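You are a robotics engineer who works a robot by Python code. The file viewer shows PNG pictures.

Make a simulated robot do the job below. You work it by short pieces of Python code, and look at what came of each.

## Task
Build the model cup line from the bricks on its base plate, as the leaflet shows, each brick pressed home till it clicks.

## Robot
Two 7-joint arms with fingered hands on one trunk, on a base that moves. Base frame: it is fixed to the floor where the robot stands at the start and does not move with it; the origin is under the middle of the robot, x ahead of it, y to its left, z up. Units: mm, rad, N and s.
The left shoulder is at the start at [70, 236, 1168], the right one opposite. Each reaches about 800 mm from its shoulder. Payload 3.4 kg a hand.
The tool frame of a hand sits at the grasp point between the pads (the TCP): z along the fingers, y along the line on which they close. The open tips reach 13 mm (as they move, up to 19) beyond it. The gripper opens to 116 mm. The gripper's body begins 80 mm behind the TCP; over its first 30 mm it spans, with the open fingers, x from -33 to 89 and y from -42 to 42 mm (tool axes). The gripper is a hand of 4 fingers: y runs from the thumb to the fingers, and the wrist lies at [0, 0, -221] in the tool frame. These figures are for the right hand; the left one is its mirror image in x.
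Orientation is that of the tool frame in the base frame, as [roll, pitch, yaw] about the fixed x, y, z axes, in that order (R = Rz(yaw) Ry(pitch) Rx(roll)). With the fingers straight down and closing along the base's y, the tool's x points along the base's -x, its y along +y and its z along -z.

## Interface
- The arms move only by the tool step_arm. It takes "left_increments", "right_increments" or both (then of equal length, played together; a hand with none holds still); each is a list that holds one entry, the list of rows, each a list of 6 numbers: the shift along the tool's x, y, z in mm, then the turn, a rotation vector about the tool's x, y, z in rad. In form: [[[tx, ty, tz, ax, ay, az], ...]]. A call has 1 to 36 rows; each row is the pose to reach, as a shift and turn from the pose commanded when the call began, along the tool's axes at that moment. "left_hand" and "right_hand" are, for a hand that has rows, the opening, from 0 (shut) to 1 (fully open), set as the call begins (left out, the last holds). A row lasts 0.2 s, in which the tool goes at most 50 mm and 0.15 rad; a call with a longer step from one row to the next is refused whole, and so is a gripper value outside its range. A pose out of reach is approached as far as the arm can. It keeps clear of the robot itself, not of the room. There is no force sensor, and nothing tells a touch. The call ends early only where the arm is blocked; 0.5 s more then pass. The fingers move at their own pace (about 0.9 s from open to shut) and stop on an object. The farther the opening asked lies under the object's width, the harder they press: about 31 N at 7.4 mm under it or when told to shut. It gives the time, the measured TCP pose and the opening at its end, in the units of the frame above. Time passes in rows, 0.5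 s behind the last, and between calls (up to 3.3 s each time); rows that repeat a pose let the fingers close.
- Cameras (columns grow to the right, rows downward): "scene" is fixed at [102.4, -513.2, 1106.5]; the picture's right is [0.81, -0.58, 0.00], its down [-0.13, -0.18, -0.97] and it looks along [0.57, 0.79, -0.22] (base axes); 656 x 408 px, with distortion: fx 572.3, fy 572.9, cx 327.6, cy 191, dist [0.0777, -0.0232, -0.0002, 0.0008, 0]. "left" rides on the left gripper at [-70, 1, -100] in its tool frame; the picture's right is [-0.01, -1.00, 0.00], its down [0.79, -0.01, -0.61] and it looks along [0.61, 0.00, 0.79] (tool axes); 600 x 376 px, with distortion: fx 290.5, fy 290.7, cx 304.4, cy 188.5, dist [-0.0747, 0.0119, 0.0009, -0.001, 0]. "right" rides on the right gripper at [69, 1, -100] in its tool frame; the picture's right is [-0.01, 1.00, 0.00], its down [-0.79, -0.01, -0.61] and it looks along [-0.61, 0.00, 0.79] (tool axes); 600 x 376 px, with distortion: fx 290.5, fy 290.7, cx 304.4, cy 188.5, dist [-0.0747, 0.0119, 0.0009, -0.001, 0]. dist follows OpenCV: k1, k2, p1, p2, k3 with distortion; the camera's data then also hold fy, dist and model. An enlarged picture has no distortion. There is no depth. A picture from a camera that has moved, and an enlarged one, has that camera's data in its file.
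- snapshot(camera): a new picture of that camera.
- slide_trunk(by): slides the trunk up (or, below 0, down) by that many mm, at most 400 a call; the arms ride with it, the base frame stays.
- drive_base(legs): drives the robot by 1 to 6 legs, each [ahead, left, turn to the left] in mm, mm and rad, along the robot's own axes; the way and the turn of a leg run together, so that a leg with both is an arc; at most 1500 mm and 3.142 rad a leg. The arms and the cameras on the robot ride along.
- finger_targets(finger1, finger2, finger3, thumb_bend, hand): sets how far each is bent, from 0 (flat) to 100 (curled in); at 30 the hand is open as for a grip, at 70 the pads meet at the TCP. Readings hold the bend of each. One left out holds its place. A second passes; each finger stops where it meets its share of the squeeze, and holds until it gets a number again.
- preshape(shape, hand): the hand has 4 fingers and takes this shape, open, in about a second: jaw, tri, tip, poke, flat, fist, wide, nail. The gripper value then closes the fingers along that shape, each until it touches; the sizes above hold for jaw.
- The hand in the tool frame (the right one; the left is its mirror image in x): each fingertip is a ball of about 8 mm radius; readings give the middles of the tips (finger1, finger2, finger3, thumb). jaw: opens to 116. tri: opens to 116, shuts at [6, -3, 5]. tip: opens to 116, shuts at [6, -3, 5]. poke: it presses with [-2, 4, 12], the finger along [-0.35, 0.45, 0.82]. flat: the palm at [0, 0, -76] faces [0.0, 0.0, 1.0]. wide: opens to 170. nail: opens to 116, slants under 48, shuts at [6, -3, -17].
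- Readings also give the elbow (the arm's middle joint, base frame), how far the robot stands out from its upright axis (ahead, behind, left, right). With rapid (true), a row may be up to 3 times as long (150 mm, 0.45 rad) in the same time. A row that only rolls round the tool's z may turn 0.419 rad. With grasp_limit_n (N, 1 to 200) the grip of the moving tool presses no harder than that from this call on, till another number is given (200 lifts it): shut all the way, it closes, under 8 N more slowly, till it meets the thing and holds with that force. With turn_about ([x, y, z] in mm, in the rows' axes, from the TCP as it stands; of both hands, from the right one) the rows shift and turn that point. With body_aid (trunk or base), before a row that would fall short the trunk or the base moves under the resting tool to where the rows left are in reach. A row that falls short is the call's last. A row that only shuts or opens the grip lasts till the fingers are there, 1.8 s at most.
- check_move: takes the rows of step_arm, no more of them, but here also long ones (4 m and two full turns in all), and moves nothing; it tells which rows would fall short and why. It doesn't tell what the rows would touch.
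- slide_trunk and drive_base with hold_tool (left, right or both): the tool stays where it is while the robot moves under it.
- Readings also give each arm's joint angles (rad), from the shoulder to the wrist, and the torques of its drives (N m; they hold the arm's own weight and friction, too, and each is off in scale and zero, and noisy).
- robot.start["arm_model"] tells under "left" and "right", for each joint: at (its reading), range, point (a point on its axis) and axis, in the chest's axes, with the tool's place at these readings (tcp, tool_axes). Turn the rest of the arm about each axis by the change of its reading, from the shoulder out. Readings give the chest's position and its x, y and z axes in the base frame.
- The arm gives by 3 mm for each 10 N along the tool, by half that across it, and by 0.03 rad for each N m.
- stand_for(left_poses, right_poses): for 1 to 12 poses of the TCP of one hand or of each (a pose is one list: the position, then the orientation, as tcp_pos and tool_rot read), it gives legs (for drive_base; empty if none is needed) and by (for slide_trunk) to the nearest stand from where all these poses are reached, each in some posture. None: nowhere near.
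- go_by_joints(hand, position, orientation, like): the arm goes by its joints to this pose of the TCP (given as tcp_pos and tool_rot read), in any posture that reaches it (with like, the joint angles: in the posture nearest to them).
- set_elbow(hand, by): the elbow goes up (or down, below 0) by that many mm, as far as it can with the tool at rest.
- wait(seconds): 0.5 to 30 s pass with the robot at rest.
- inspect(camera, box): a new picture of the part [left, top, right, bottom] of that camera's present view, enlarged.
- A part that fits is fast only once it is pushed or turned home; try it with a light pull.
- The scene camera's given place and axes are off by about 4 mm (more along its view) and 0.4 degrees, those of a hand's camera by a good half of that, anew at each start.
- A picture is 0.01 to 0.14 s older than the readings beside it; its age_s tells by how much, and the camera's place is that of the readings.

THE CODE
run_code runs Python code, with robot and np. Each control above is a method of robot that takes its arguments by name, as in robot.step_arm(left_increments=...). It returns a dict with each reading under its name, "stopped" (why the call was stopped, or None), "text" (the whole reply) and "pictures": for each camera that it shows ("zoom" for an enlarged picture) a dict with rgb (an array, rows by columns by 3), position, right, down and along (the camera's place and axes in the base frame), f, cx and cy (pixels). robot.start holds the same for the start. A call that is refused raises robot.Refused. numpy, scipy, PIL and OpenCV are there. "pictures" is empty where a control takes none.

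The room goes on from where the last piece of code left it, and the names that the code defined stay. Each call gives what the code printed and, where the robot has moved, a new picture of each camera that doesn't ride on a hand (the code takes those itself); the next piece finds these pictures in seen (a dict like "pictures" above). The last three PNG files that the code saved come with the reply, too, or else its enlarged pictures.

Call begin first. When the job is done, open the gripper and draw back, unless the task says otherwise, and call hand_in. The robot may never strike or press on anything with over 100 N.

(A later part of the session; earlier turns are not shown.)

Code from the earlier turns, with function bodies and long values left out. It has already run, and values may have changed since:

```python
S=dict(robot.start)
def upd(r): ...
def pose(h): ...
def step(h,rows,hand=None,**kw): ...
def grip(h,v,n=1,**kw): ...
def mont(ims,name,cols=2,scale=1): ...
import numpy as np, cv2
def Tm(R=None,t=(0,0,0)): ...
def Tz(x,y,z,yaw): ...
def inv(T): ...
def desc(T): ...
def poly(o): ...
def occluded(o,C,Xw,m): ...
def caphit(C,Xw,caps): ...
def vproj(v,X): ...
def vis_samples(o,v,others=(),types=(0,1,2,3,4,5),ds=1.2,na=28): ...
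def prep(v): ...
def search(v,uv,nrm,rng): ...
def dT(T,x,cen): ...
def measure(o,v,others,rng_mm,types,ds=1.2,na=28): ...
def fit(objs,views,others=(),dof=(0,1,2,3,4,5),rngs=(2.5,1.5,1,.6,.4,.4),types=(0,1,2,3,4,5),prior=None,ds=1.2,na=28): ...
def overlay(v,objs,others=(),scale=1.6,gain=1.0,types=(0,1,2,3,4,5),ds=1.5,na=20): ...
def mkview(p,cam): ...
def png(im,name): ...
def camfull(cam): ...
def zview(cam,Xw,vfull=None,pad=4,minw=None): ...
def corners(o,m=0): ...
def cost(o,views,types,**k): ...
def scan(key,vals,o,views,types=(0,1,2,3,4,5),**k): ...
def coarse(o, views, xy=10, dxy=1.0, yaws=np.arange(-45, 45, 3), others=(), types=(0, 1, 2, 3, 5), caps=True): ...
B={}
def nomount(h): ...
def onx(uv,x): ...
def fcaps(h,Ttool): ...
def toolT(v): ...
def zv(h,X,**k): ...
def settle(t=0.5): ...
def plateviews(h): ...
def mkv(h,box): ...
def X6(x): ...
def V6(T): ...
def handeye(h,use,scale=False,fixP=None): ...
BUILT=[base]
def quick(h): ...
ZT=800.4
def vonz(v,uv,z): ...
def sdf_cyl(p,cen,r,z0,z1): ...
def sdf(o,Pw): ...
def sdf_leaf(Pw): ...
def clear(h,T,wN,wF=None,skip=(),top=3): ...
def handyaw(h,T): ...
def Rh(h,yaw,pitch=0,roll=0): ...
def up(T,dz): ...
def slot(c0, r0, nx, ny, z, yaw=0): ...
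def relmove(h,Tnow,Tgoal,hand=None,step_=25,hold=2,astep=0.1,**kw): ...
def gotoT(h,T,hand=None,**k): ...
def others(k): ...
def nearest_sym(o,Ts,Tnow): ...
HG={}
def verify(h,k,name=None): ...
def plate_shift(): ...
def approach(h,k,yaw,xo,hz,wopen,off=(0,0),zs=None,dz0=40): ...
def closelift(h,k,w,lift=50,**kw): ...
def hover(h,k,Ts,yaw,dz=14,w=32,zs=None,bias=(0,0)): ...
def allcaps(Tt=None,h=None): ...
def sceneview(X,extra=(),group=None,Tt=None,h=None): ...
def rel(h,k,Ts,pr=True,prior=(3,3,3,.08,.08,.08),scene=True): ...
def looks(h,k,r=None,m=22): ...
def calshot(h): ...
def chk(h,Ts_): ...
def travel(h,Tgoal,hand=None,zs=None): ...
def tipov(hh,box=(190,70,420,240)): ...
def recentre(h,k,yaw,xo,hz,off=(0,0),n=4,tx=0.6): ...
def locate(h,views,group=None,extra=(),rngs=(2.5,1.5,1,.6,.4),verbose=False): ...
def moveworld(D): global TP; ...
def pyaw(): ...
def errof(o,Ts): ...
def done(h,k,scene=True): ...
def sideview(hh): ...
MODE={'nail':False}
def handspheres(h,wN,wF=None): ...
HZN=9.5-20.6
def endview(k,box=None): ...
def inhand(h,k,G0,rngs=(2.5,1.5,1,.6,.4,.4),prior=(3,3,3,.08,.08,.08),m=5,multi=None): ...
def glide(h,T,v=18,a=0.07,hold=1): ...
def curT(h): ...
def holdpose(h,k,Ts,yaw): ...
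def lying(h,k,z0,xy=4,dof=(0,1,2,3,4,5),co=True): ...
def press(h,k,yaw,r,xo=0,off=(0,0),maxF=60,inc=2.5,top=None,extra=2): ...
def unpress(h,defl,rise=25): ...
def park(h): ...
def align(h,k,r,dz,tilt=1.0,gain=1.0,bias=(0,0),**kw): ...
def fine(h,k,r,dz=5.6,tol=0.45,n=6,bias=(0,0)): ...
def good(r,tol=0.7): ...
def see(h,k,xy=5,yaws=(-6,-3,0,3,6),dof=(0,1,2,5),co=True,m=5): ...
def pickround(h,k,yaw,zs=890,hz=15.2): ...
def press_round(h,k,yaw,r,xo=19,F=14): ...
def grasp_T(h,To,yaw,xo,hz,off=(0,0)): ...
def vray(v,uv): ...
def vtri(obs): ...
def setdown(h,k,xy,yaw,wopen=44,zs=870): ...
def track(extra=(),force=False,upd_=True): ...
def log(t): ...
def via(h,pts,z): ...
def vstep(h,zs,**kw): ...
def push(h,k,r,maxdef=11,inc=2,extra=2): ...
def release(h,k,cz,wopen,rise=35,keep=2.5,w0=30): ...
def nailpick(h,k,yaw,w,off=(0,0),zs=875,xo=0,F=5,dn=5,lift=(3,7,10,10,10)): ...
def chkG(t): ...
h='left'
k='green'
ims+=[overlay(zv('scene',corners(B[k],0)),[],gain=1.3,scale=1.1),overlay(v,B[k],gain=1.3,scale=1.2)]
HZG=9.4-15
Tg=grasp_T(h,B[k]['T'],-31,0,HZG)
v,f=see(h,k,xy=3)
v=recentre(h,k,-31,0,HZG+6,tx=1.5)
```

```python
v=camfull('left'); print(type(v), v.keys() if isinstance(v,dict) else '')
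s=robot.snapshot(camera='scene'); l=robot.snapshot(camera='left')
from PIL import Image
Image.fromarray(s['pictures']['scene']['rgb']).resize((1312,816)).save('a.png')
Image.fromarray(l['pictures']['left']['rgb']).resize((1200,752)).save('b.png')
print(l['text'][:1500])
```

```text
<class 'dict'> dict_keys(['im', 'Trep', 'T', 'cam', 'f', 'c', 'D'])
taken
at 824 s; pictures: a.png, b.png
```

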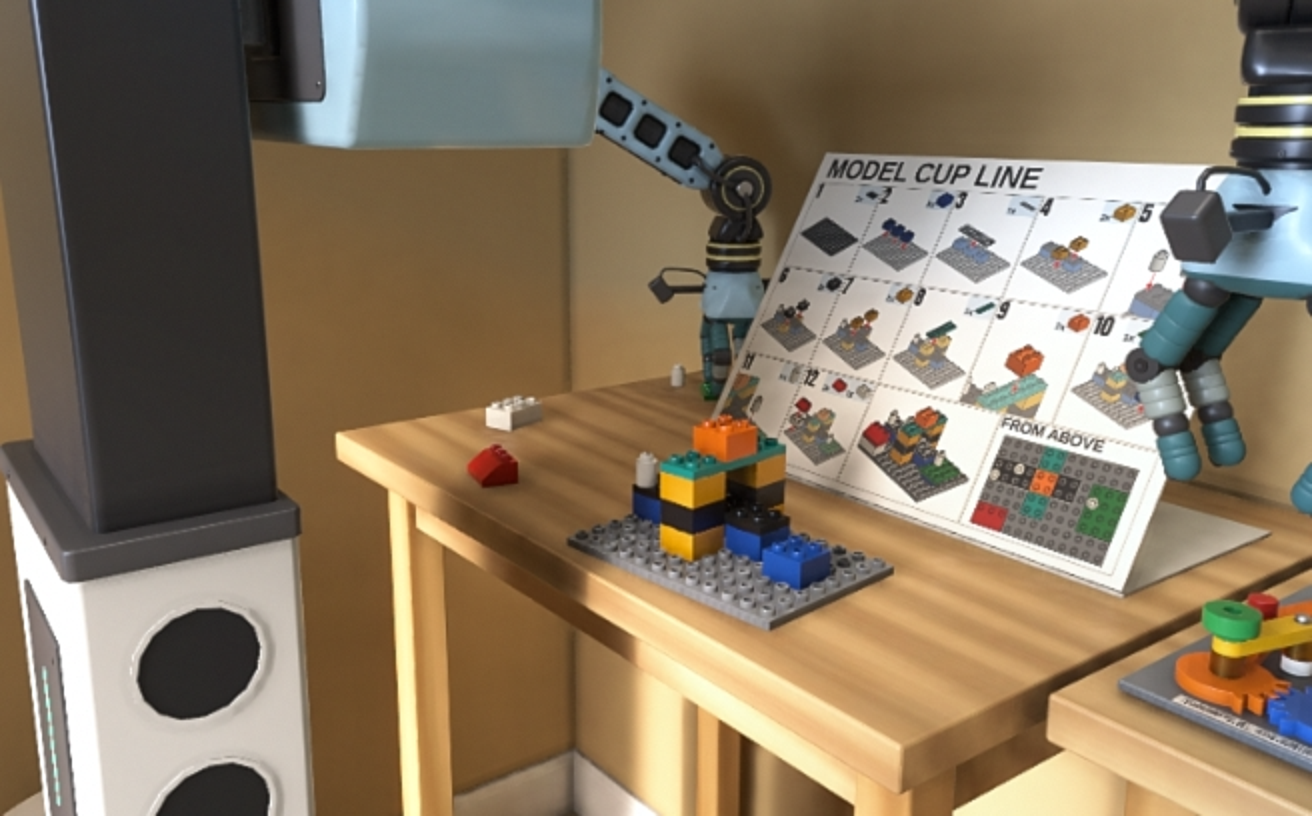

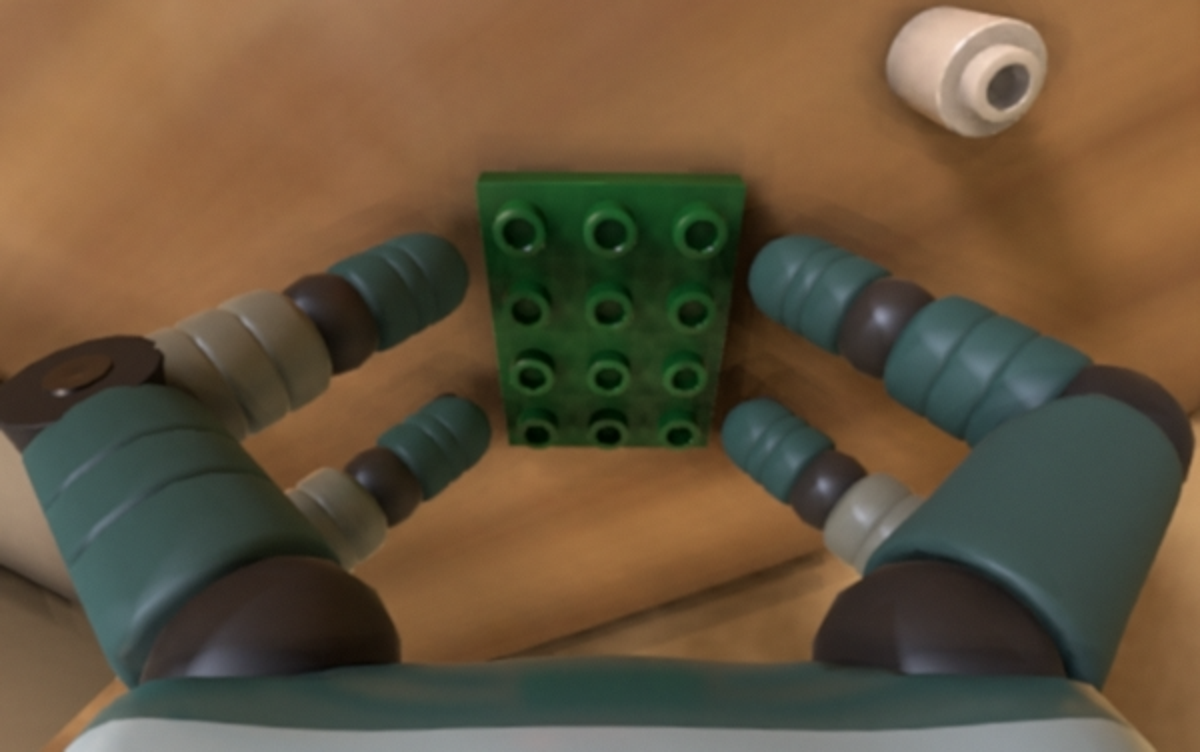

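```python
h='left';k='green'
z0=curT(h)[2,3]
r=vstep(h,[-3,-6,-8.5,-8.5])
print(desc(curT(h)), z0-curT(h)[2,3])
r=grip(h,0,n=3,grasp_limit_n=14)
print(r['text'][:1200])
l=robot.snapshot(camera='left')
Image.fromarray(l['pictures']['left']['rgb']).resize((1200,752)).save('b.png')
```

```text
[878.3  434.3  799.9  179.91   0.06 -30.77] 5.300000000000068
time: 826.1
left_tcp_pos: [878.2, 435.2, 799.1]
left_tool_rot: [3.138, 0.001, -0.537]
left_gripper_width: 40.7
left_shape: nail
left_bend: [61.0, 61.0, 61.0, 48.0]
left_fingertips: [[-19.9, 25.7, -15.4], [18.9, 25.8, -14.9], [19.0, -25.6, -15.4], [-19.6, -24.6, -15.4]]
left_joint angles: [1.356, 0.637, -1.979, 1.072, -1.461, 1.016, 1.475]
left_joint torques: [10.0, 0.34, 4.06, -1.21, -0.21, -0.1, 0.02]
left_elbow: [631.7, 518.5, 1177.2]
right_tcp_pos: [628.9, -260.9, 944.5]
right_tool_rot: [-3.14, 0.003, 3.137]
right_gripper_width: 42.8
right_shape: jaw
right_bend: [56.0, 56.0, 56.0, 55.0]
right_fingertips: [[18.6, 29.2, 4.9], [-19.5, 28.2, 4.5], [-18.6, -28.9, 3.6], [18.6, -28.9, 3.9]]
right_joint angles: [1.016, 1.862, -1.356, 2.297, 1.466, -1.23, -1.098]
right_joint torques: [2.9, 5.05, 5.17, 0.67, 0.01, -0.07, -0.05]
right_elbow: [359.2, -362.7, 1271.3]
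left joints allow a turn about the tool's z of: [4.363, -1.571]
trunk travel left (down, up): [-749.0, 191.0]
robot x, y, heading: [332.1, 147.1, -0.003]
stands out: [609.0, 263.0, 447.0, 571.0]
chest position: [333.6, 142.8, 1239.3]
chest axes: [[1.0, -0.0016, -0.0015], [0.0016, 1.0, 0.0008], [0.0015, -0.0008, 1.0]]
at 826 s; pictures: scene, b.png
```

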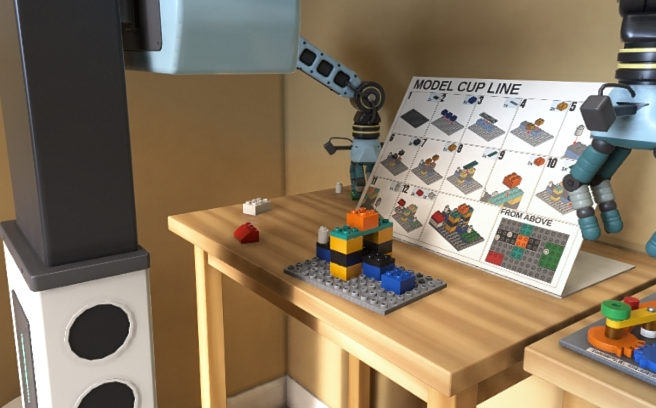

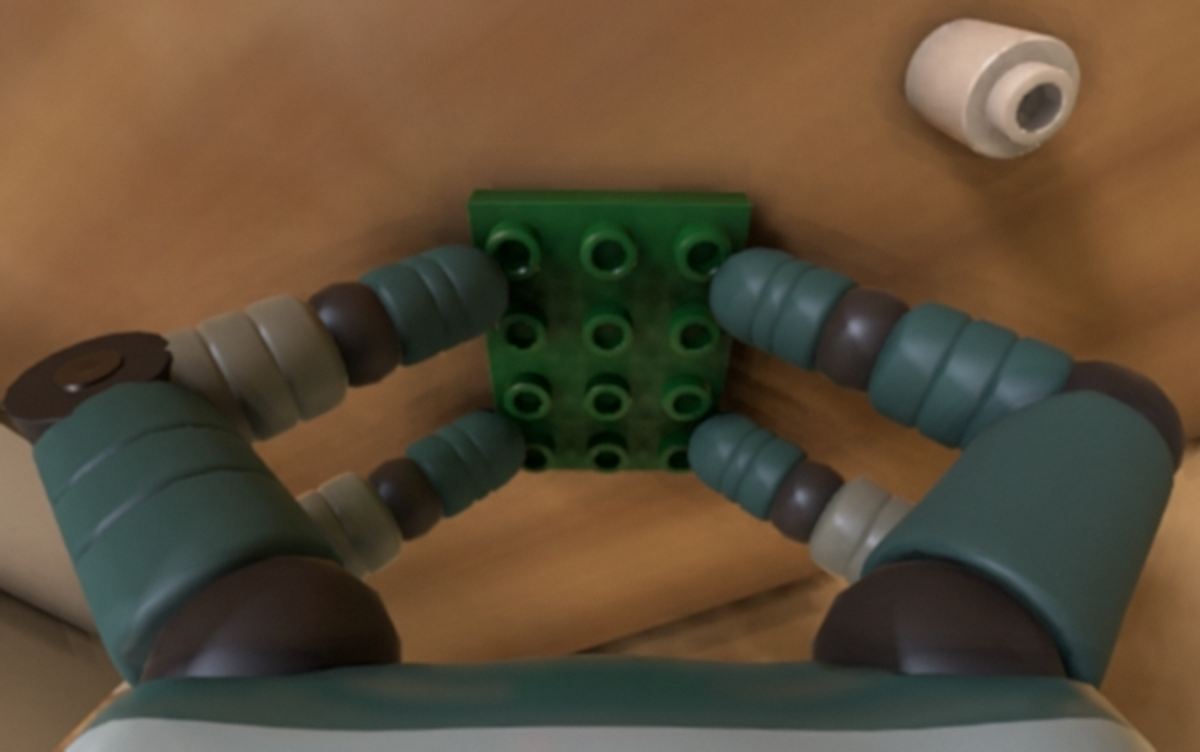

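```python
r=vstep(h,[2,4,6,8,10,12,12])
print(desc(curT(h)), r['left_gripper_width'], r['left_fingertips'])
l=robot.snapshot(camera='left')
Image.fromarray(l['pictures']['left']['rgb']).resize((1200,752)).save('b.png')
```

```text
[878.9  434.8  809.7  179.79   0.06 -30.77] 39.8 [[-19.9, 25.7, -15.4], [18.9, 25.8, -14.9], [18.2, -25.0, -16.4], [-19.6, -24.6, -15.4]]
at 828 s; pictures: scene, b.png
```

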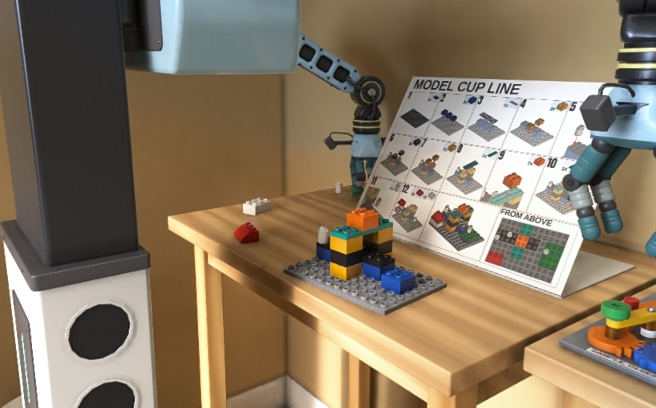

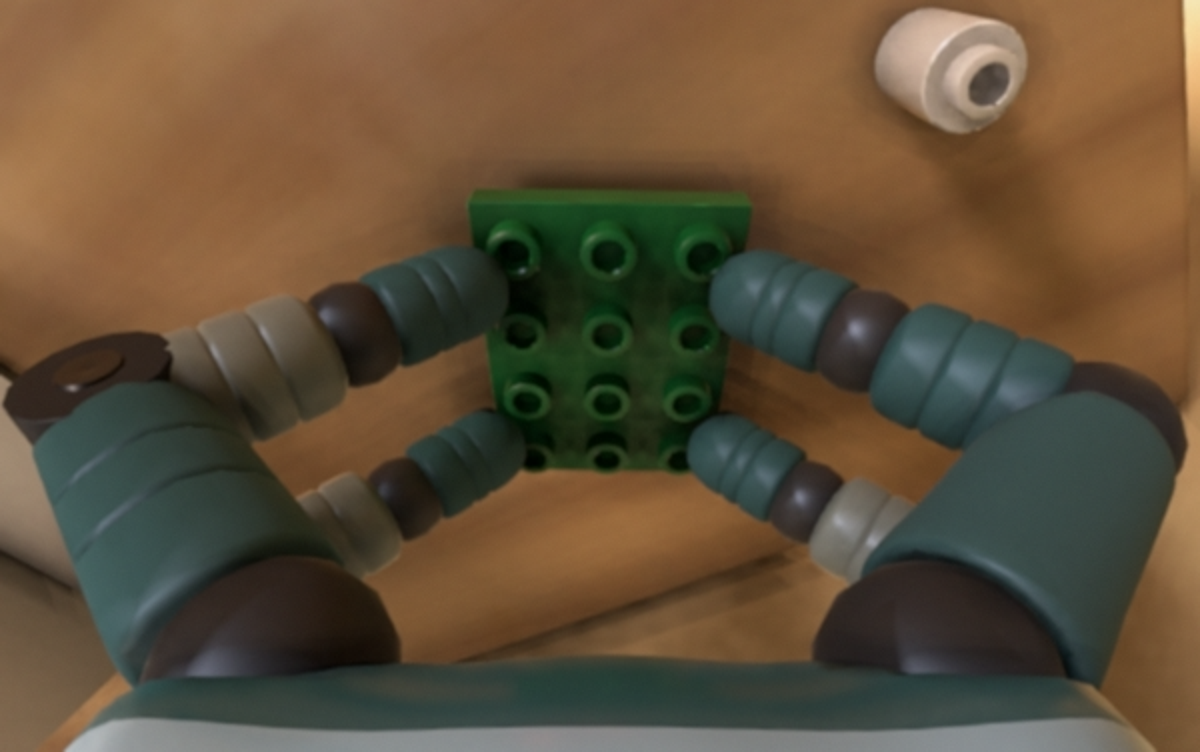

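```python
import dis
G0=inv(curT(h))@up(B[k]['T'],10.6)
out=inhand(h,k,G0)
print(type(out)); 
try: print(desc(out))
except Exception as e: print(out)
print(HG.get(k))
```

```text
<class 'tuple'>
(array([[ 0.  , -1.  ,  0.  ,  0.49],
       [-1.  , -0.  ,  0.01, -0.23],
       [-0.01, -0.  , -1.  , -1.55],
       [ 0.  ,  0.  ,  0.  ,  1.  ]]), {'im': array([[[182, 130,  86],
        [182, 130,  86],
        [181, 130,  86],
        ...,
        [178, 127,  75],
        [177, 126,  74],
        [177, 125,  74]],

       [[181, 129,  85],
        [181, 129,  86],
        [179, 128,  85],
        ...,
        [180, 128,  76],
        [179, 128,  76],
        [178, 126,  75]],

       [[182, 129,  86],
        [177, 126,  83],
        [178, 127,  84],
        ...,
        [181, 129,  77],
        [182, 130,  77],
        [180, 129,  76]],

       ...,

       [[120, 108,  91],
        [122, 110,  93],
        [122, 109,  92],
        ...,
        [154, 122,  90],
        [159, 125,  89],
        [164, 128,  91]],

       [[ 95,  85,  68],
        [117, 105,  89],
        [123, 110,  93],
        ...,
        [149, 122,  95],
        [151, 121,  91],
        [153, 123,  90]],

       [[ 70,  59,  44],
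        [109,  96,  81],
        [123, 109,  93],
        ...,
        [147, 124,  99],
        [148, 121,  95],
        [148, 120,  92]]], shape=(377, 600, 3), dtype=uint8), 'Trep': array([[  0.5 ,   0.69,   0.52, 820.  ],
       [  0.86,  -0.4 ,  -0.31, 469.3 ],
       [ -0.  ,   0.61,  -0.8 , 909.6 ],
       [  0.  ,   0.  ,   0.  ,   1.  ]]), 'T': array([[  0.51,   0.69,   0.52, 823.83],
       [  0.86,  -0.4 ,  -0.31, 468.28],
       [ -0.  ,   0.61,  -0.8 , 911.17],
       [  0.  ,   0.  ,   0.  ,   1.  ]]), 'cam': 'left', 'f': array([590.1, 590.1]), 'c': array([291.5, 246.8]), 'D': None, 'caps': [(array([850.33, 422.26, 825.07]), array([842.14, 407.87, 837.74]), 9.5), (array([842.14, 407.87, 837.74]), array([829.87, 386.28, 856.74]), 11), (array([829.87, 386.28, 856.74]), array([849.94, 419.93, 886.68]), 13), (array([883.59, 402.29, 824.59]), array([875.15, 388.08, 837.46]), 9.5), (array([875.15, 388.08, 837.46]), array([862.48, 366.78, 856.76]), 11), (array([862.48, 366.78, 856.76]), array([882.57, 400.46, 886.7 ]), 13), (array([909.03, 446.27, 826.01]), array([917.92, 460.55, 838.22]), 9.5), (array([917.92, 460.55, 838.22]), array([931.26, 481.97, 856.54]), 11), (array([931.26, 481.97, 856.54]), array([911.27, 448.54, 886.6 ]), 13), (array([876.37, 465.3 , 824.99]), array([885.26, 479.73, 837.6 ]), 9.5), (array([885.26, 479.73, 837.6 ]), array([898.59, 501.38, 856.52]), 11), (array([898.59, 501.38, 856.52]), array([878.65, 468.02, 886.58]), 13)], 'g': array([[[217.84, 184.81, 151.52],
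        [217.65, 184.73, 151.54],
        [217.3 , 184.65, 151.51],
        ...,
        [216.35, 183.41, 142.49],
        [215.99, 183.04, 142.25],
        [215.79, 182.7 , 142.05]],

       [[217.51, 184.42, 151.23],
        [217.19, 184.25, 151.14],
        [216.8 , 184.11, 151.06],
        ...,
        [216.92, 183.9 , 143.13],
        [216.56, 183.61, 142.82],
        [216.34, 183.32, 142.59]],

       [[216.96, 183.86, 150.64],
        [216.49, 183.6 , 150.38],
        [216.21, 183.61, 150.43],
        ...,
        [217.66, 184.47, 143.8 ],
        [217.48, 184.48, 143.51],
        [217.29, 184.37, 143.29]],

       ...,

       [[176.44, 167.16, 153.56],
        [178.01, 168.65, 155.13],
        [179.37, 169.75, 156.04],
        ...,
        [201.7 , 180.41, 156.08],
        [204.05, 181.54, 155.23],
        [205.21, 182.26, 155.13]],

       [[167.58, 158.46, 144.56],
        [172.96, 163.69, 150.28],
        [178.5 , 168.92, 155.62],
        ...,
        [198.33, 179.87, 158.64],
        [200.01, 179.97, 156.83],
        [200.78, 180.21, 156.11]],

       [[161.6 , 152.09, 137.98],
        [169.52, 159.93, 146.54],
        [177.89, 168.1 , 155.01],
        ...,
        [197.12, 180.02, 160.23],
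        [198.31, 179.43, 157.97],
        [198.78, 179.27, 156.88]]], shape=(377, 600, 3), dtype=float32)}, {'n': 445, 'rms': 0.066, 'inl': 0.92, 'sd': array([0.07, 0.05, 0.12, 0.23, 0.19, 0.11]), 'd': array([ 0.23, -1.35, -1.52,  0.49, -0.03,  0.13])})
[[ 0.   -1.    0.   -0.61]
 [-1.   -0.    0.   -0.51]
 [-0.   -0.   -1.    5.04]
 [ 0.    0.    0.    1.  ]]
at 828 s; pictures: 3545_zoom.png
```

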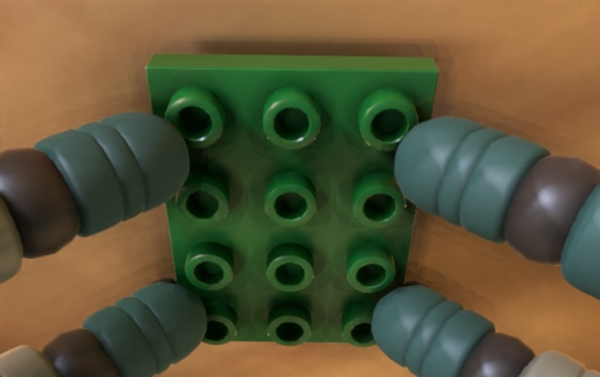

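```python
HG['green']=out[0]
Tw=B['white']['T']
Tped=Tw@Tm(np.eye(3),[0,0,19.2]) if False else up(Tw,19.2)
print(desc(Tped))
Th=up(Tped,3.5)@inv(HG['green'])
print(desc(Th))
T1=grasp_T(h,up(Tped,3.5),-159.9,0,3.2); print(desc(T1))
Ts=slot(9,2,3,4,19.2); print(desc(Ts))
print('clear direct',clear(h,Ts@Tz(180)@inv(HG['green']) if False else grasp_T(h,Ts,-172,0,-6.55),40))
print(chk(h,[up(curT(h),30),up(Th,20),Th,up(Th,30),up(T1,30),T1]))
```

```text
[627.33 467.6  819.6    0.     0.    20.1 ]
[626.94 467.97 821.55 179.36  -0.17 -69.79]
[ 627.33  467.6   830.9  -180.      0.   -159.9 ]
[584.06  -4.25 826.     0.     0.   -81.92]
clear direct [('orange', -8.2), ('teal', -8.2), ('yelA', -4.8)]
every row is in reach
at 828 s; pictures: scene
```

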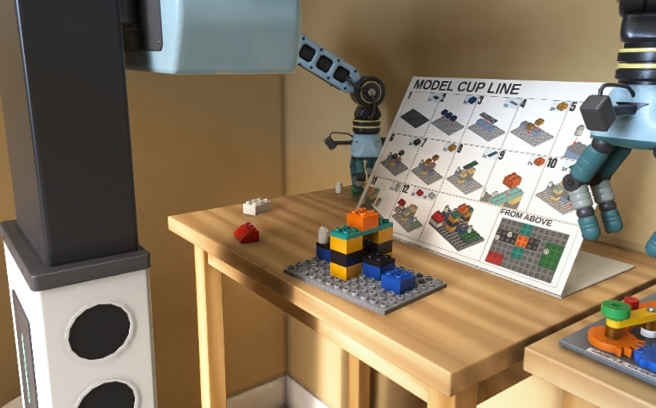

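```python
Tc=curT(h)
Ta=Tc.copy(); Ta[:2,3]=[790,440]; Ta[2,3]=812
r=glide(h,Ta,v=10,a=0.04)
Tb=Th.copy(); Tb[:3,3]=[715,455,812]
r=glide(h,Tb,v=10,a=0.05)
print(desc(curT(h)), r['left_gripper_width'])
o=inhand(h,k,HG[k]); print(desc(o[0]), o[2]); 
l=robot.snapshot(camera='left')
Image.fromarray(l['pictures']['left']['rgb']).resize((1200,752)).save('b.png')
```

```text
[713.9  456.   812.9  179.39   0.11 -70.3 ] 0.1
[   0.58    1.24   -0.92 -179.59    0.91  -90.28] {'n': 25, 'rms': 0.076, 'inl': 0.61, 'sd': array([0.25, 0.4 , 0.65, 1.33, 2.38, 0.84]), 'd': array([-0.24, -0.21, -0.63,  0.33, -0.18,  0.39])}
at 836 s; pictures: scene, b.png
```

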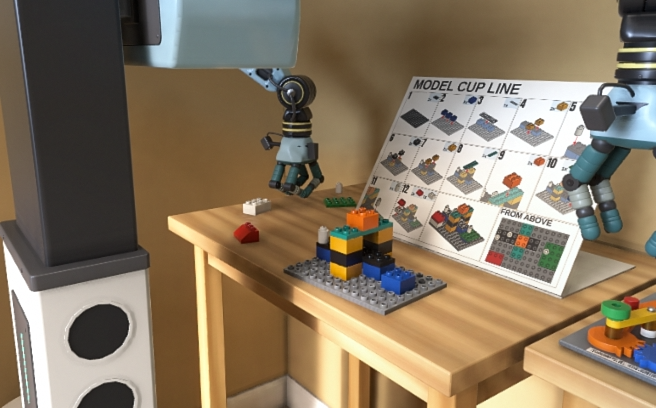

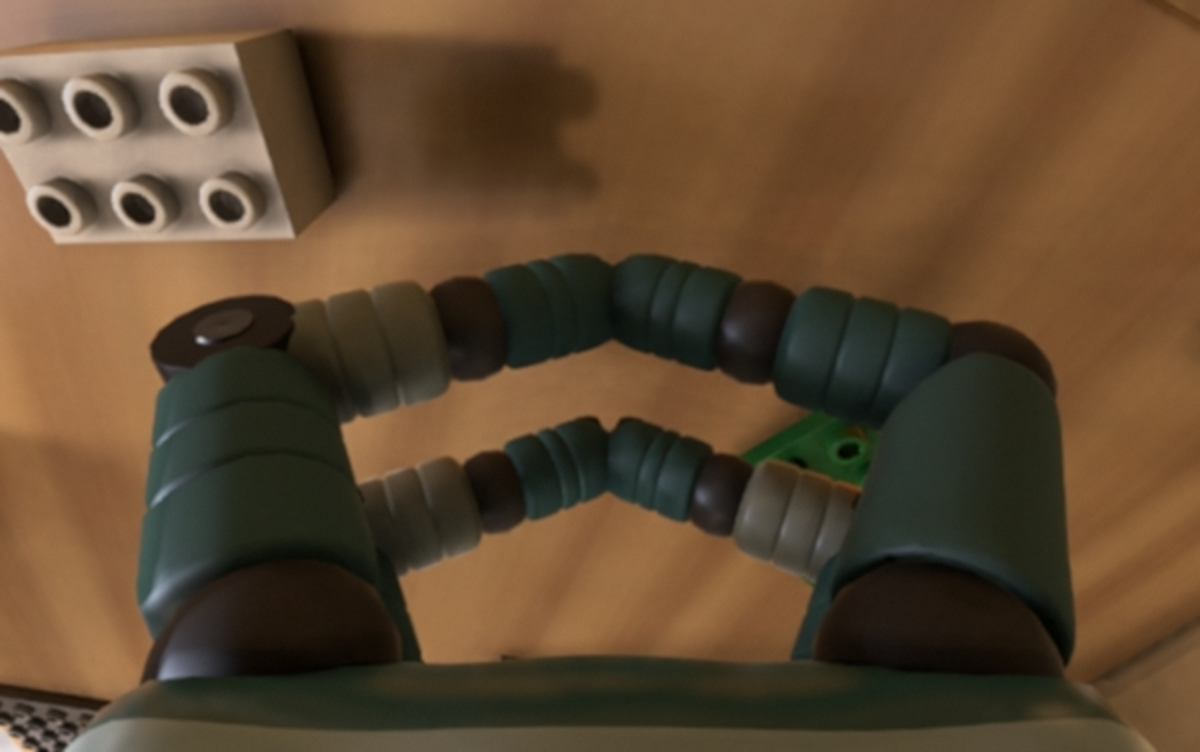

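```python
r=vstep(h,[20,40,60,80],grasp_limit_n=200)
r=robot.preshape(shape='jaw',hand='left'); MODE['nail']=False
print(S.keys() if isinstance(S,dict) else type(S))
r=grip(h,0.7,n=1)
T=Tm(Rh(h,-60),[775,455,885]); gotoT(h,T)
print(desc(curT(h)))
l=robot.snapshot(camera='left')
Image.fromarray(l['pictures']['left']['rgb']).resize((1200,752)).save('b.png')
```

```text
dict_keys(['stopped', 'text', 'time', 'left_tcp_pos', 'left_tool_rot', 'left_gripper_width', 'left_shape', 'left_bend', 'left_fingertips', 'left_joint angles', 'left_joint torques', 'left_elbow', 'right_tcp_pos', 'right_tool_rot', 'right_gripper_width', 'right_shape', 'right_bend', 'right_fingertips', 'right_joint angles', 'right_joint torques', 'right_elbow', 'trunk travel left (down, up)', 'robot x, y, heading', 'stands out', 'chest position', 'chest axes', 'pictures', 'arm_model', "right joints allow a turn about the tool's z of", "left joints allow a turn about the tool's z of", 'left hand out of reach, approached as far as the arm can'])
[778.1  453.8  887.6  179.97  -0.23 -60.05]
at 841 s; pictures: scene, b.png
```

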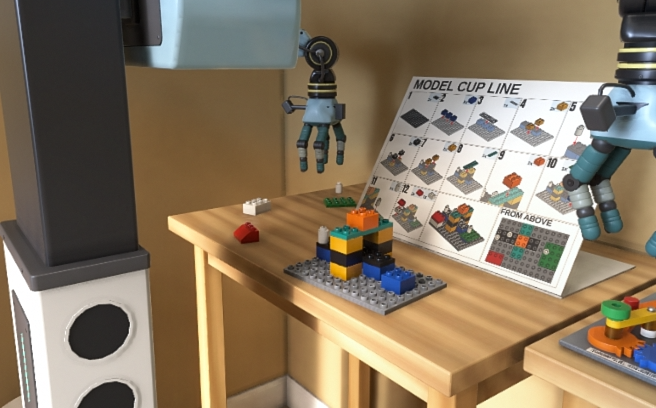

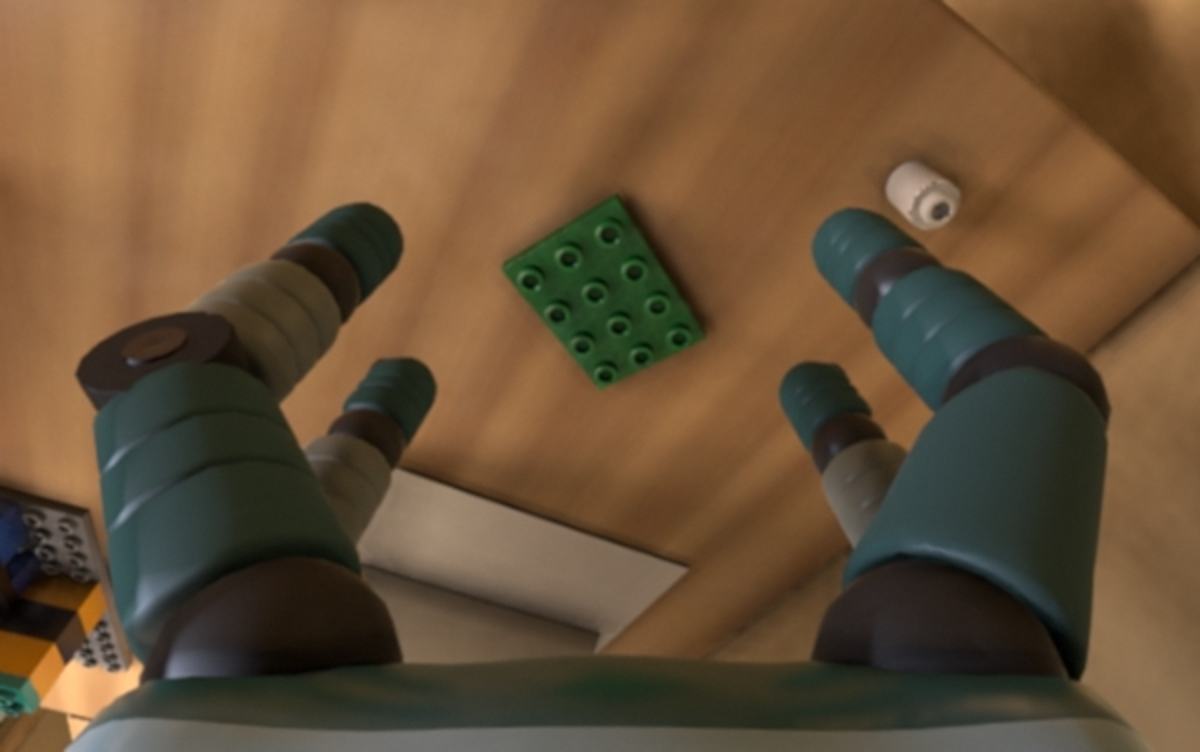

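```python
import cv2
def bproj(v,px,z):
    px=np.atleast_2d(np.array(px,float))
    K=np.array([[v['f'][0],0,v['c'][0]],[0,v['f'][1],v['c'][1]],[0,0,1]])
    D=np.zeros(5) if v['D'] is None else np.array(v['D'],float)
    n=cv2.undistortPoints(px.reshape(-1,1,2),K,D).reshape(-1,2)
    d=np.c_[n,np.ones(len(n))]@v['T'][:3,:3].T
    o=v['T'][:3,3]
    return o+d*((z-o[2])/d[:,2])[:,None]
v=camfull('left')
P=bproj(v,np.array([[503,268],[617,195],[707,334],[603,390]])/2,806.8); print(P, P.mean(0))
e=P[1]-P[0]; yw=np.degrees(np.arctan2(e[1],e[0])); print(np.linalg.norm(e),yw)
print('left edge',bproj(v,np.array([[942,0],[1195,226]])/2,800.4))
from scipy.spatial.transform import Rotation as Rot
Tg=np.eye(4); Tg[:3,:3]=Rot.from_euler('z',yw,degrees=True).as_matrix(); Tg[:3,3]=[*P.mean(0)[:2],800.4]
B['green']['T']=Tg
print(see(h,'green'))
print(desc(B['green']['T']))
```

```text
[[759.35 415.13 806.8 ]
 [780.04 457.03 806.8 ]
 [835.91 428.59 806.8 ]
 [815.94 385.84 806.8 ]] [797.81 421.65 806.8 ]
46.734950650792555 63.7183193653179
left edge [[830.33 551.26 800.4 ]
 [964.6  555.12 800.4 ]]
({'im': array([[[186, 139,  93],
        [186, 139,  93],
        [187, 139,  94],
        ...,
        [127,  85,  50],
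        [128,  84,  50],
        [128,  84,  51]],

       [[185, 138,  93],
        [186, 139,  94],
        [186, 139,  94],
        ...,
        [128,  86,  50],
        [128,  85,  50],
        [128,  85,  50]],

       [[183, 136,  92],
        [187, 140,  96],
        [185, 138,  94],
        ...,
        [128,  87,  49],
        [128,  87,  50],
        [130,  87,  51]],

       ...,

       [[ 24,  31,  22],
        [ 25,  32,  23],
        [ 25,  31,  22],
        ...,
        [ 42,  57,  54],
        [ 43,  58,  55],
        [ 44,  59,  56]],

       [[ 24,  31,  22],
        [ 24,  31,  22],
        [ 26,  32,  24],
        ...,
        [ 42,  58,  55],
        [ 41,  57,  55],
        [ 42,  58,  56]],

       [[ 25,  31,  21],
        [ 25,  30,  21],
        [ 26,  32,  23],
        ...,
        [ 42,  58,  54],
        [ 41,  57,  54],
        [ 42,  58,  57]]], shape=(377, 600, 3), dtype=uint8), 'Trep': array([[  0.86,   0.4 ,   0.31, 742.  ],
       [  0.51,  -0.68,  -0.53, 515.9 ],
       [ -0.  ,   0.61,  -0.79, 985.4 ],
       [  0.  ,   0.  ,   0.  ,   1.  ]]), 'T': array([[  0.86,   0.4 ,   0.31, 744.83],
       [  0.5 ,  -0.68,  -0.53, 513.15],
       [ -0.  ,   0.61,  -0.79, 987.  ],
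       [  0.  ,   0.  ,   0.  ,   1.  ]]), 'cam': 'left', 'f': array([819.3, 819.3]), 'c': array([306.5, 318.3]), 'D': None, 'caps': [(array([725.77, 446.99, 881.82]), array([724.33, 446.25, 898.22]), 9.5), (array([724.33, 446.25, 898.22]), array([722.16, 445.15, 922.83]), 11), (array([722.16, 445.15, 922.83]), array([744.06, 458.07, 962.8 ]), 13), (array([745.4 , 414.45, 882.3 ]), array([743.72, 413.57, 898.62]), 9.5), (array([743.72, 413.57, 898.62]), array([741.2 , 412.26, 923.1 ]), 11), (array([741.2 , 412.26, 923.1 ]), array([763.  , 425.13, 963.08]), 13), (array([829.19, 462.72, 882.1 ]), array([830.93, 463.76, 898.46]), 9.5), (array([830.93, 463.76, 898.46]), array([833.54, 465.33, 923.  ]), 11), (array([833.54, 465.33, 923.  ]), array([811.55, 453.03, 963.02]), 13), (array([811.6 , 496.54, 880.92]), array([812.88, 497.28, 897.64]), 9.5), (array([812.88, 497.28, 897.64]), array([814.81, 498.39, 922.72]), 11), (array([814.81, 498.39, 922.72]), array([792.62, 485.98, 962.74]), 13)], 'g': array([[[220.4 , 191.15, 157.82],
        [220.56, 191.26, 158.05],
        [220.88, 191.47, 158.61],
        ...,
        [183.63, 151.38, 117.78],
        [183.76, 150.81, 117.72],
        [183.84, 150.63, 117.87]],

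       [[220.23, 190.96, 157.97],
        [220.44, 191.17, 158.27],
        [220.68, 191.33, 158.66],
        ...,
        [183.72, 151.7 , 117.53],
        [183.86, 151.33, 117.64],
        [183.98, 151.19, 117.81]],

       [[219.85, 190.53, 158.03],
        [220.11, 190.83, 158.39],
        [220.26, 190.99, 158.6 ],
        ...,
        [183.67, 152.13, 117.06],
        [183.96, 152.16, 117.55],
        [184.16, 152.07, 117.82]],

       ...,

       [[ 85.5 ,  95.28,  82.1 ],
        [ 85.81,  95.29,  82.07],
        [ 86.63,  95.41,  82.02],
        ...,
        [108.09, 125.02, 121.62],
        [109.03, 125.72, 122.66],
        [109.48, 126.06, 123.07]],

       [[ 85.3 ,  94.73,  81.5 ],
        [ 85.79,  94.94,  81.97],
        [ 86.96,  95.57,  82.87],
        ...,
        [108.08, 125.23, 121.95],
        [108.3 , 125.54, 122.87],
        [108.52, 125.74, 123.37]],

       [[ 85.54,  94.43,  80.96],
        [ 85.99,  94.66,  81.56],
        [ 87.09,  95.52,  82.84],
        ...,
        [108.1 , 125.35, 121.85],
        [107.96, 125.44, 122.79],
        [108.07, 125.56, 123.4 ]]], shape=(377, 600, 3), dtype=float32)}, {'n': 510, 'rms': 0.068, 'inl': 0.83, 'sd': array([0.07, 0.1 , 0.19, 0.  , 0.  , 0.08]), 'd': array([ 0.31, -0.77, -1.03,  0.  ,  0.  , -1.14])})
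[798.12 419.88 799.37   0.     0.    62.58]
at 841 s; pictures: 3562_zoom.png
```

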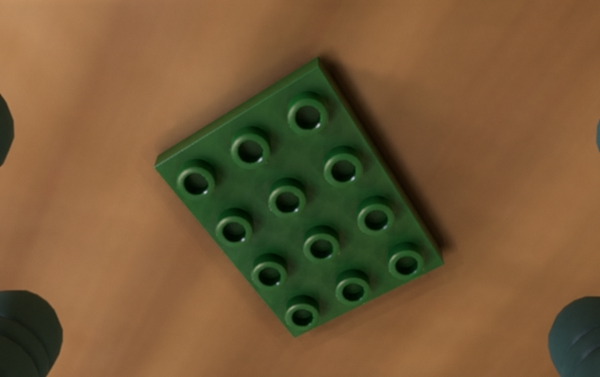

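```python
r=robot.drive_base(legs=[[-130,0,0]]); S.update(r)
print(r['robot x, y, heading'], r['left_tcp_pos'], r['right_tcp_pos'], r['stopped'])
try:
    print(desc(curT(h)))
except Exception as e: print(e)
import dis
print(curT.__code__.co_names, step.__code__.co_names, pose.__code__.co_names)
```

```text
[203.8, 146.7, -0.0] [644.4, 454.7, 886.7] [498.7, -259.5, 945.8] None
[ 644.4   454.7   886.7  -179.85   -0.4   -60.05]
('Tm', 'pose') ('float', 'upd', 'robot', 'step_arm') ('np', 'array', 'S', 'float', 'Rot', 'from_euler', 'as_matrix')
at 843 s; pictures: scene
```

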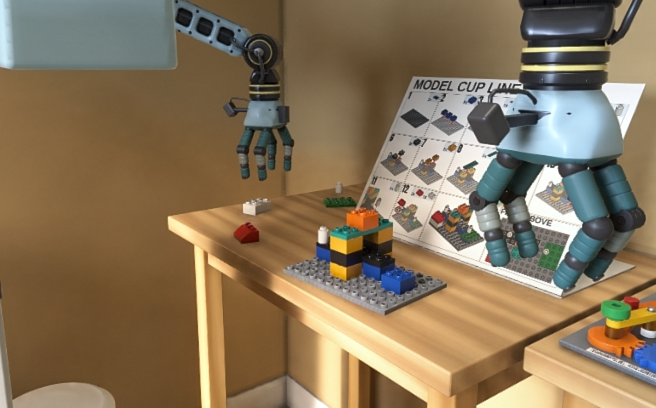

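```python
def TT(x,y,z,yaw): return Tm(Rh(h,yaw),[x,y,z])
print(chk(h,[TT(798,420,880,-27),TT(798,420,814,-27),TT(798,420,814,-76),TT(660,378,814,-90),TT(577,396,814,-125),TT(520,470,814,-145),TT(488,530,814,-135)]))
print(chk(h,[TT(560,500,880,-135),TT(488,530,870,-135),TT(488,530,870,-180),TT(478,543,870,-225),TT(478,543,808,-225)]))
```

```text
every row is in reach
every row is in reach
at 843 s; pictures: scene
```

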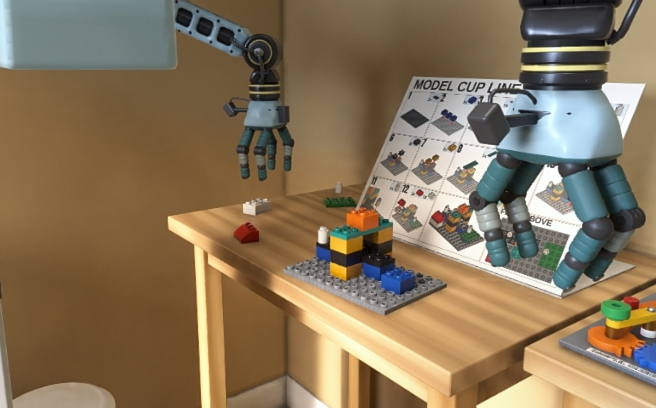

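```python
gotoT(h,TT(570,500,890,-135))
gotoT(h,TT(500,520,880,-200))
print(desc(curT(h)))
v=camfull('left')
Image.fromarray(v['im']).resize((1200,752)).save('b.png')
```

```text
[499.   520.8  877.1  179.79  -0.06 159.86]
at 848 s; pictures: scene, b.png
```

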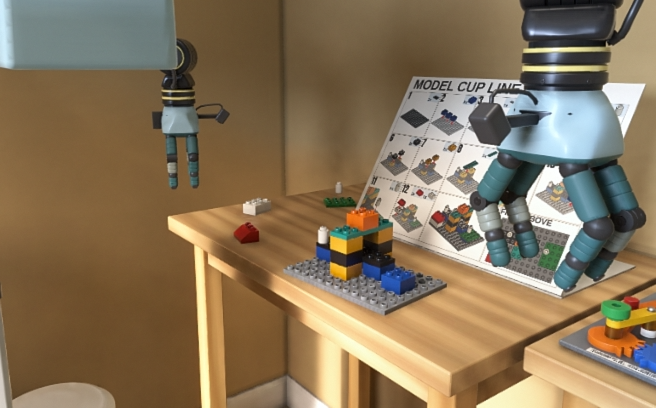

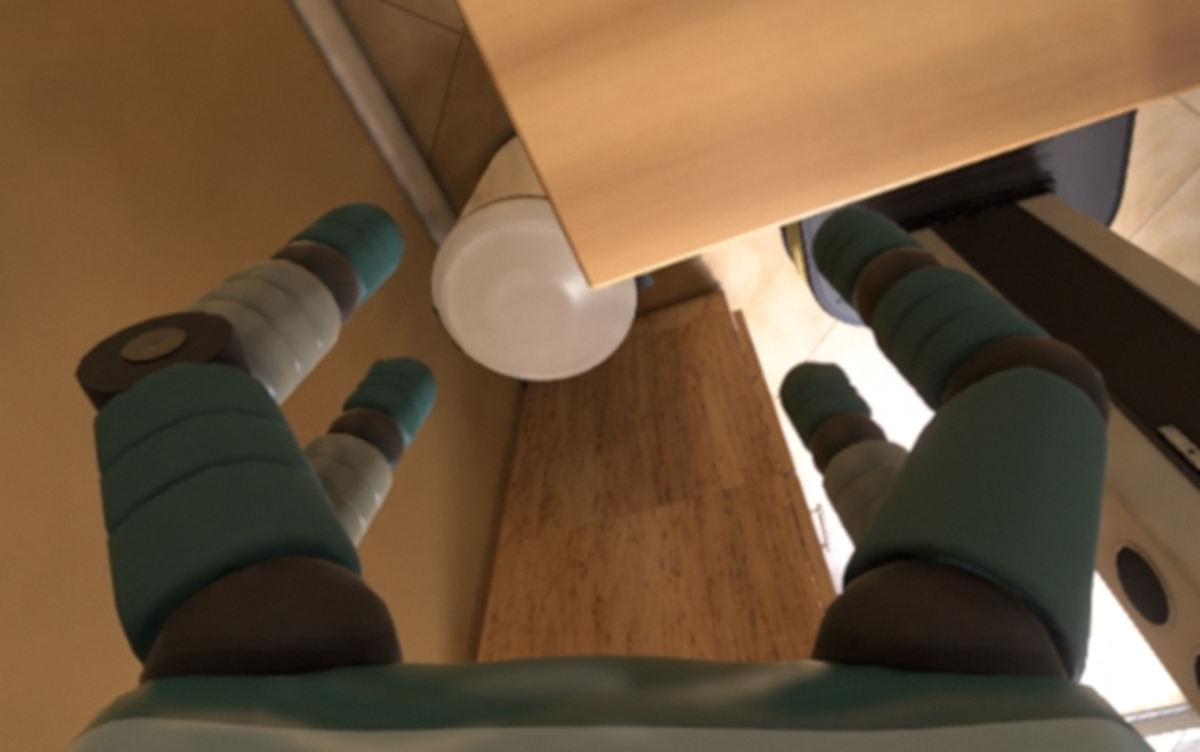

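```python
Pc=bproj(v,np.array([[592,287],[457,0],[1200,85],[800,217]])/2,800.4); print(Pc)
print('wall',bproj(v,np.array([[335,0],[455,220]])/2,0))
print(S['left_elbow'],S['stands out'])
CORN=Pc[0].copy()
print(np.degrees(np.arctan2(*(Pc[1]-Pc[0])[1::-1])),np.degrees(np.arctan2(*(Pc[2]-Pc[0])[1::-1])))
```

```text
[[472.15 537.12 800.4 ]
 [565.49 540.16 800.4 ]
 [477.17 341.27 800.4 ]
 [473.7  464.48 800.4 ]]
wall [[650.91 897.58   0.  ]
 [283.11 893.8    0.  ]]
[262.1, 655.6, 1232.6] [391.0, 263.0, 576.0, 570.0]
1.864933670366625 -88.53059078544024
at 848 s; pictures: none, as the robot has not moved
```

```python
from scipy.interpolate import splprep, splev
dg=np.radians(-43.4); u_=np.array([np.cos(dg),np.sin(dg)])
GE=CORN[:2]+22*u_
cp=np.array([[798,420],[720,398],[645,383],[585,392],[552,428],[533,472],GE+30*u_,GE+12*u_,GE])
tck,uu=splprep(cp.T,s=0,k=3)
tt=np.linspace(0,1,400); PP=np.array(splev(tt,tck)).T; DD=np.array(splev(tt,tck,der=1)).T
ANG=np.degrees(np.unwrap(np.arctan2(DD[:,1],DD[:,0]))); ANG=ANG+360*(ANG[0]<0)
YAW=ANG-270
SS=np.r_[0,np.cumsum(np.linalg.norm(np.diff(PP,axis=0),axis=1))]
def corners(k): 
    T=B[k]['T']; a,b=B[k]['nx']*8,B[k]['ny']*8
    return np.array([(T@[sx*a,sy*b,0,1])[:2] for sx in(-1,0,1) for sy in(-1,0,1)])
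for kk in('white','red'):
    c=corners(kk); md=1e9
    for p,y in zip(PP,YAW):
        R2=Rot.from_euler('z',y,degrees=True).as_matrix()[:2,:2]
        q=np.abs((c-p)@R2)-[33,50]
        md=min(md,np.linalg.norm(np.maximum(q,0),axis=1).min())
    print(kk,md)
print(SS[-1],YAW[::40],YAW[-1])
gotoT(h,TT(570,480,890,-120))
gotoT(h,TT(720,440,885,-60))
r=approach(h,'green',-27.4,0,8.5,60)
print(desc(curT(h)),desc(B['green']['T']),S['left_gripper_width'])
l=robot.snapshot(camera='left')
Image.fromarray(l['pictures']['left']['rgb']).resize((1200,752)).save('b.png')
```

```text
white 20.33369929087623
red 16.9200594688039
384.19954796274396 [ -77.23  -73.66  -73.71  -77.45  -84.63  -99.01 -129.   -153.37 -155.52 -137.07] -134.39796466351154
yaw -27 clear [('table', -0.7), ('r3', 42.9), ('leaf', 60.6)]
Traceback (most recent call last):
  File "code115", line 24, in <module>
    r=approach(h,'green',-27.4,0,8.5,60)
  File "code31", line 14, in approach
    v,f=see(h,k,xy=7); print('seen',desc(B[k]['T']),f['inl'],f['n'])
        ~~~^^^^^^^^^^
  File "code63", line 7, in see
    o=B[k]; camfull(h); v=zv(h,corners(o,m))
                               ~~~~~~~^^^^^
TypeError: corners() takes 1 positional argument but 2 were given
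at 857 s; pictures: scene
```

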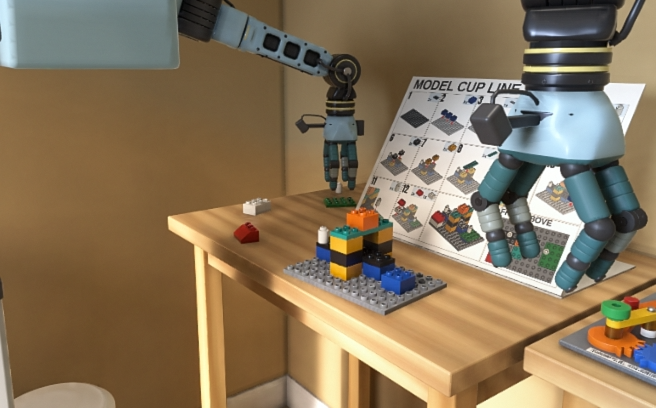

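```python
import gc, types
mine='dg u_ GE cp tck uu tt PP DD ANG YAW SS c md p y R2 q P e yw Tg Pc v s l o out Ta Tb Tc Th Tw T1 T z0 TT bproj CORN G0 kk corners Tped Ts nme k_ dis time Image Rot'.split()
def allnames(co):
    import dis as _d
    n={i.argval for i in _d.get_instructions(co) if i.opname in('LOAD_GLOBAL','LOAD_NAME')}
    for c_ in co.co_consts:
        if isinstance(c_,types.CodeType): n|=allnames(c_)
    return n
for nme,f_ in list(globals().items()):
    if isinstance(f_,types.FunctionType) and f_.__code__.co_filename.startswith('code') and f_.__code__.co_filename not in('code115','code116'):
        u=allnames(f_.__code__)&set(mine)-{'Rot','Image'}
        if u: print(nme,f_.__code__.co_filename,u)
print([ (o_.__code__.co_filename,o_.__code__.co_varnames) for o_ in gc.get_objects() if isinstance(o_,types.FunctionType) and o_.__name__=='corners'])
import dis
dis.dis(zv)
```

```text
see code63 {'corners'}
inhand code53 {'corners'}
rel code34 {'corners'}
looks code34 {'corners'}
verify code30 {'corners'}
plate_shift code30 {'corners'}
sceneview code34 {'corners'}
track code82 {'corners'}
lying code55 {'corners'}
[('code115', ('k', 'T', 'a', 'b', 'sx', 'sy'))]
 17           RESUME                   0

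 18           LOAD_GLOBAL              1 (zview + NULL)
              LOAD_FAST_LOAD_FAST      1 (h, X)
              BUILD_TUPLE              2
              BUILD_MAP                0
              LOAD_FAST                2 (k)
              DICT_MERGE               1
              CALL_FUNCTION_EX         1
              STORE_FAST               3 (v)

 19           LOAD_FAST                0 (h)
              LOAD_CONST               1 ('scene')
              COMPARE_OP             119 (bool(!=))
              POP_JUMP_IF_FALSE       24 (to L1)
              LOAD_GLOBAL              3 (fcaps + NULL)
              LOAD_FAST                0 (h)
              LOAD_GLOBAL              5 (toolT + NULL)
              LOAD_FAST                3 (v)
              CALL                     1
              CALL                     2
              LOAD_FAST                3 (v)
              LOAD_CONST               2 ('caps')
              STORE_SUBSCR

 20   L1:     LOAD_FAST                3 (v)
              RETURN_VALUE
at 857 s; pictures: none, as the robot has not moved
```

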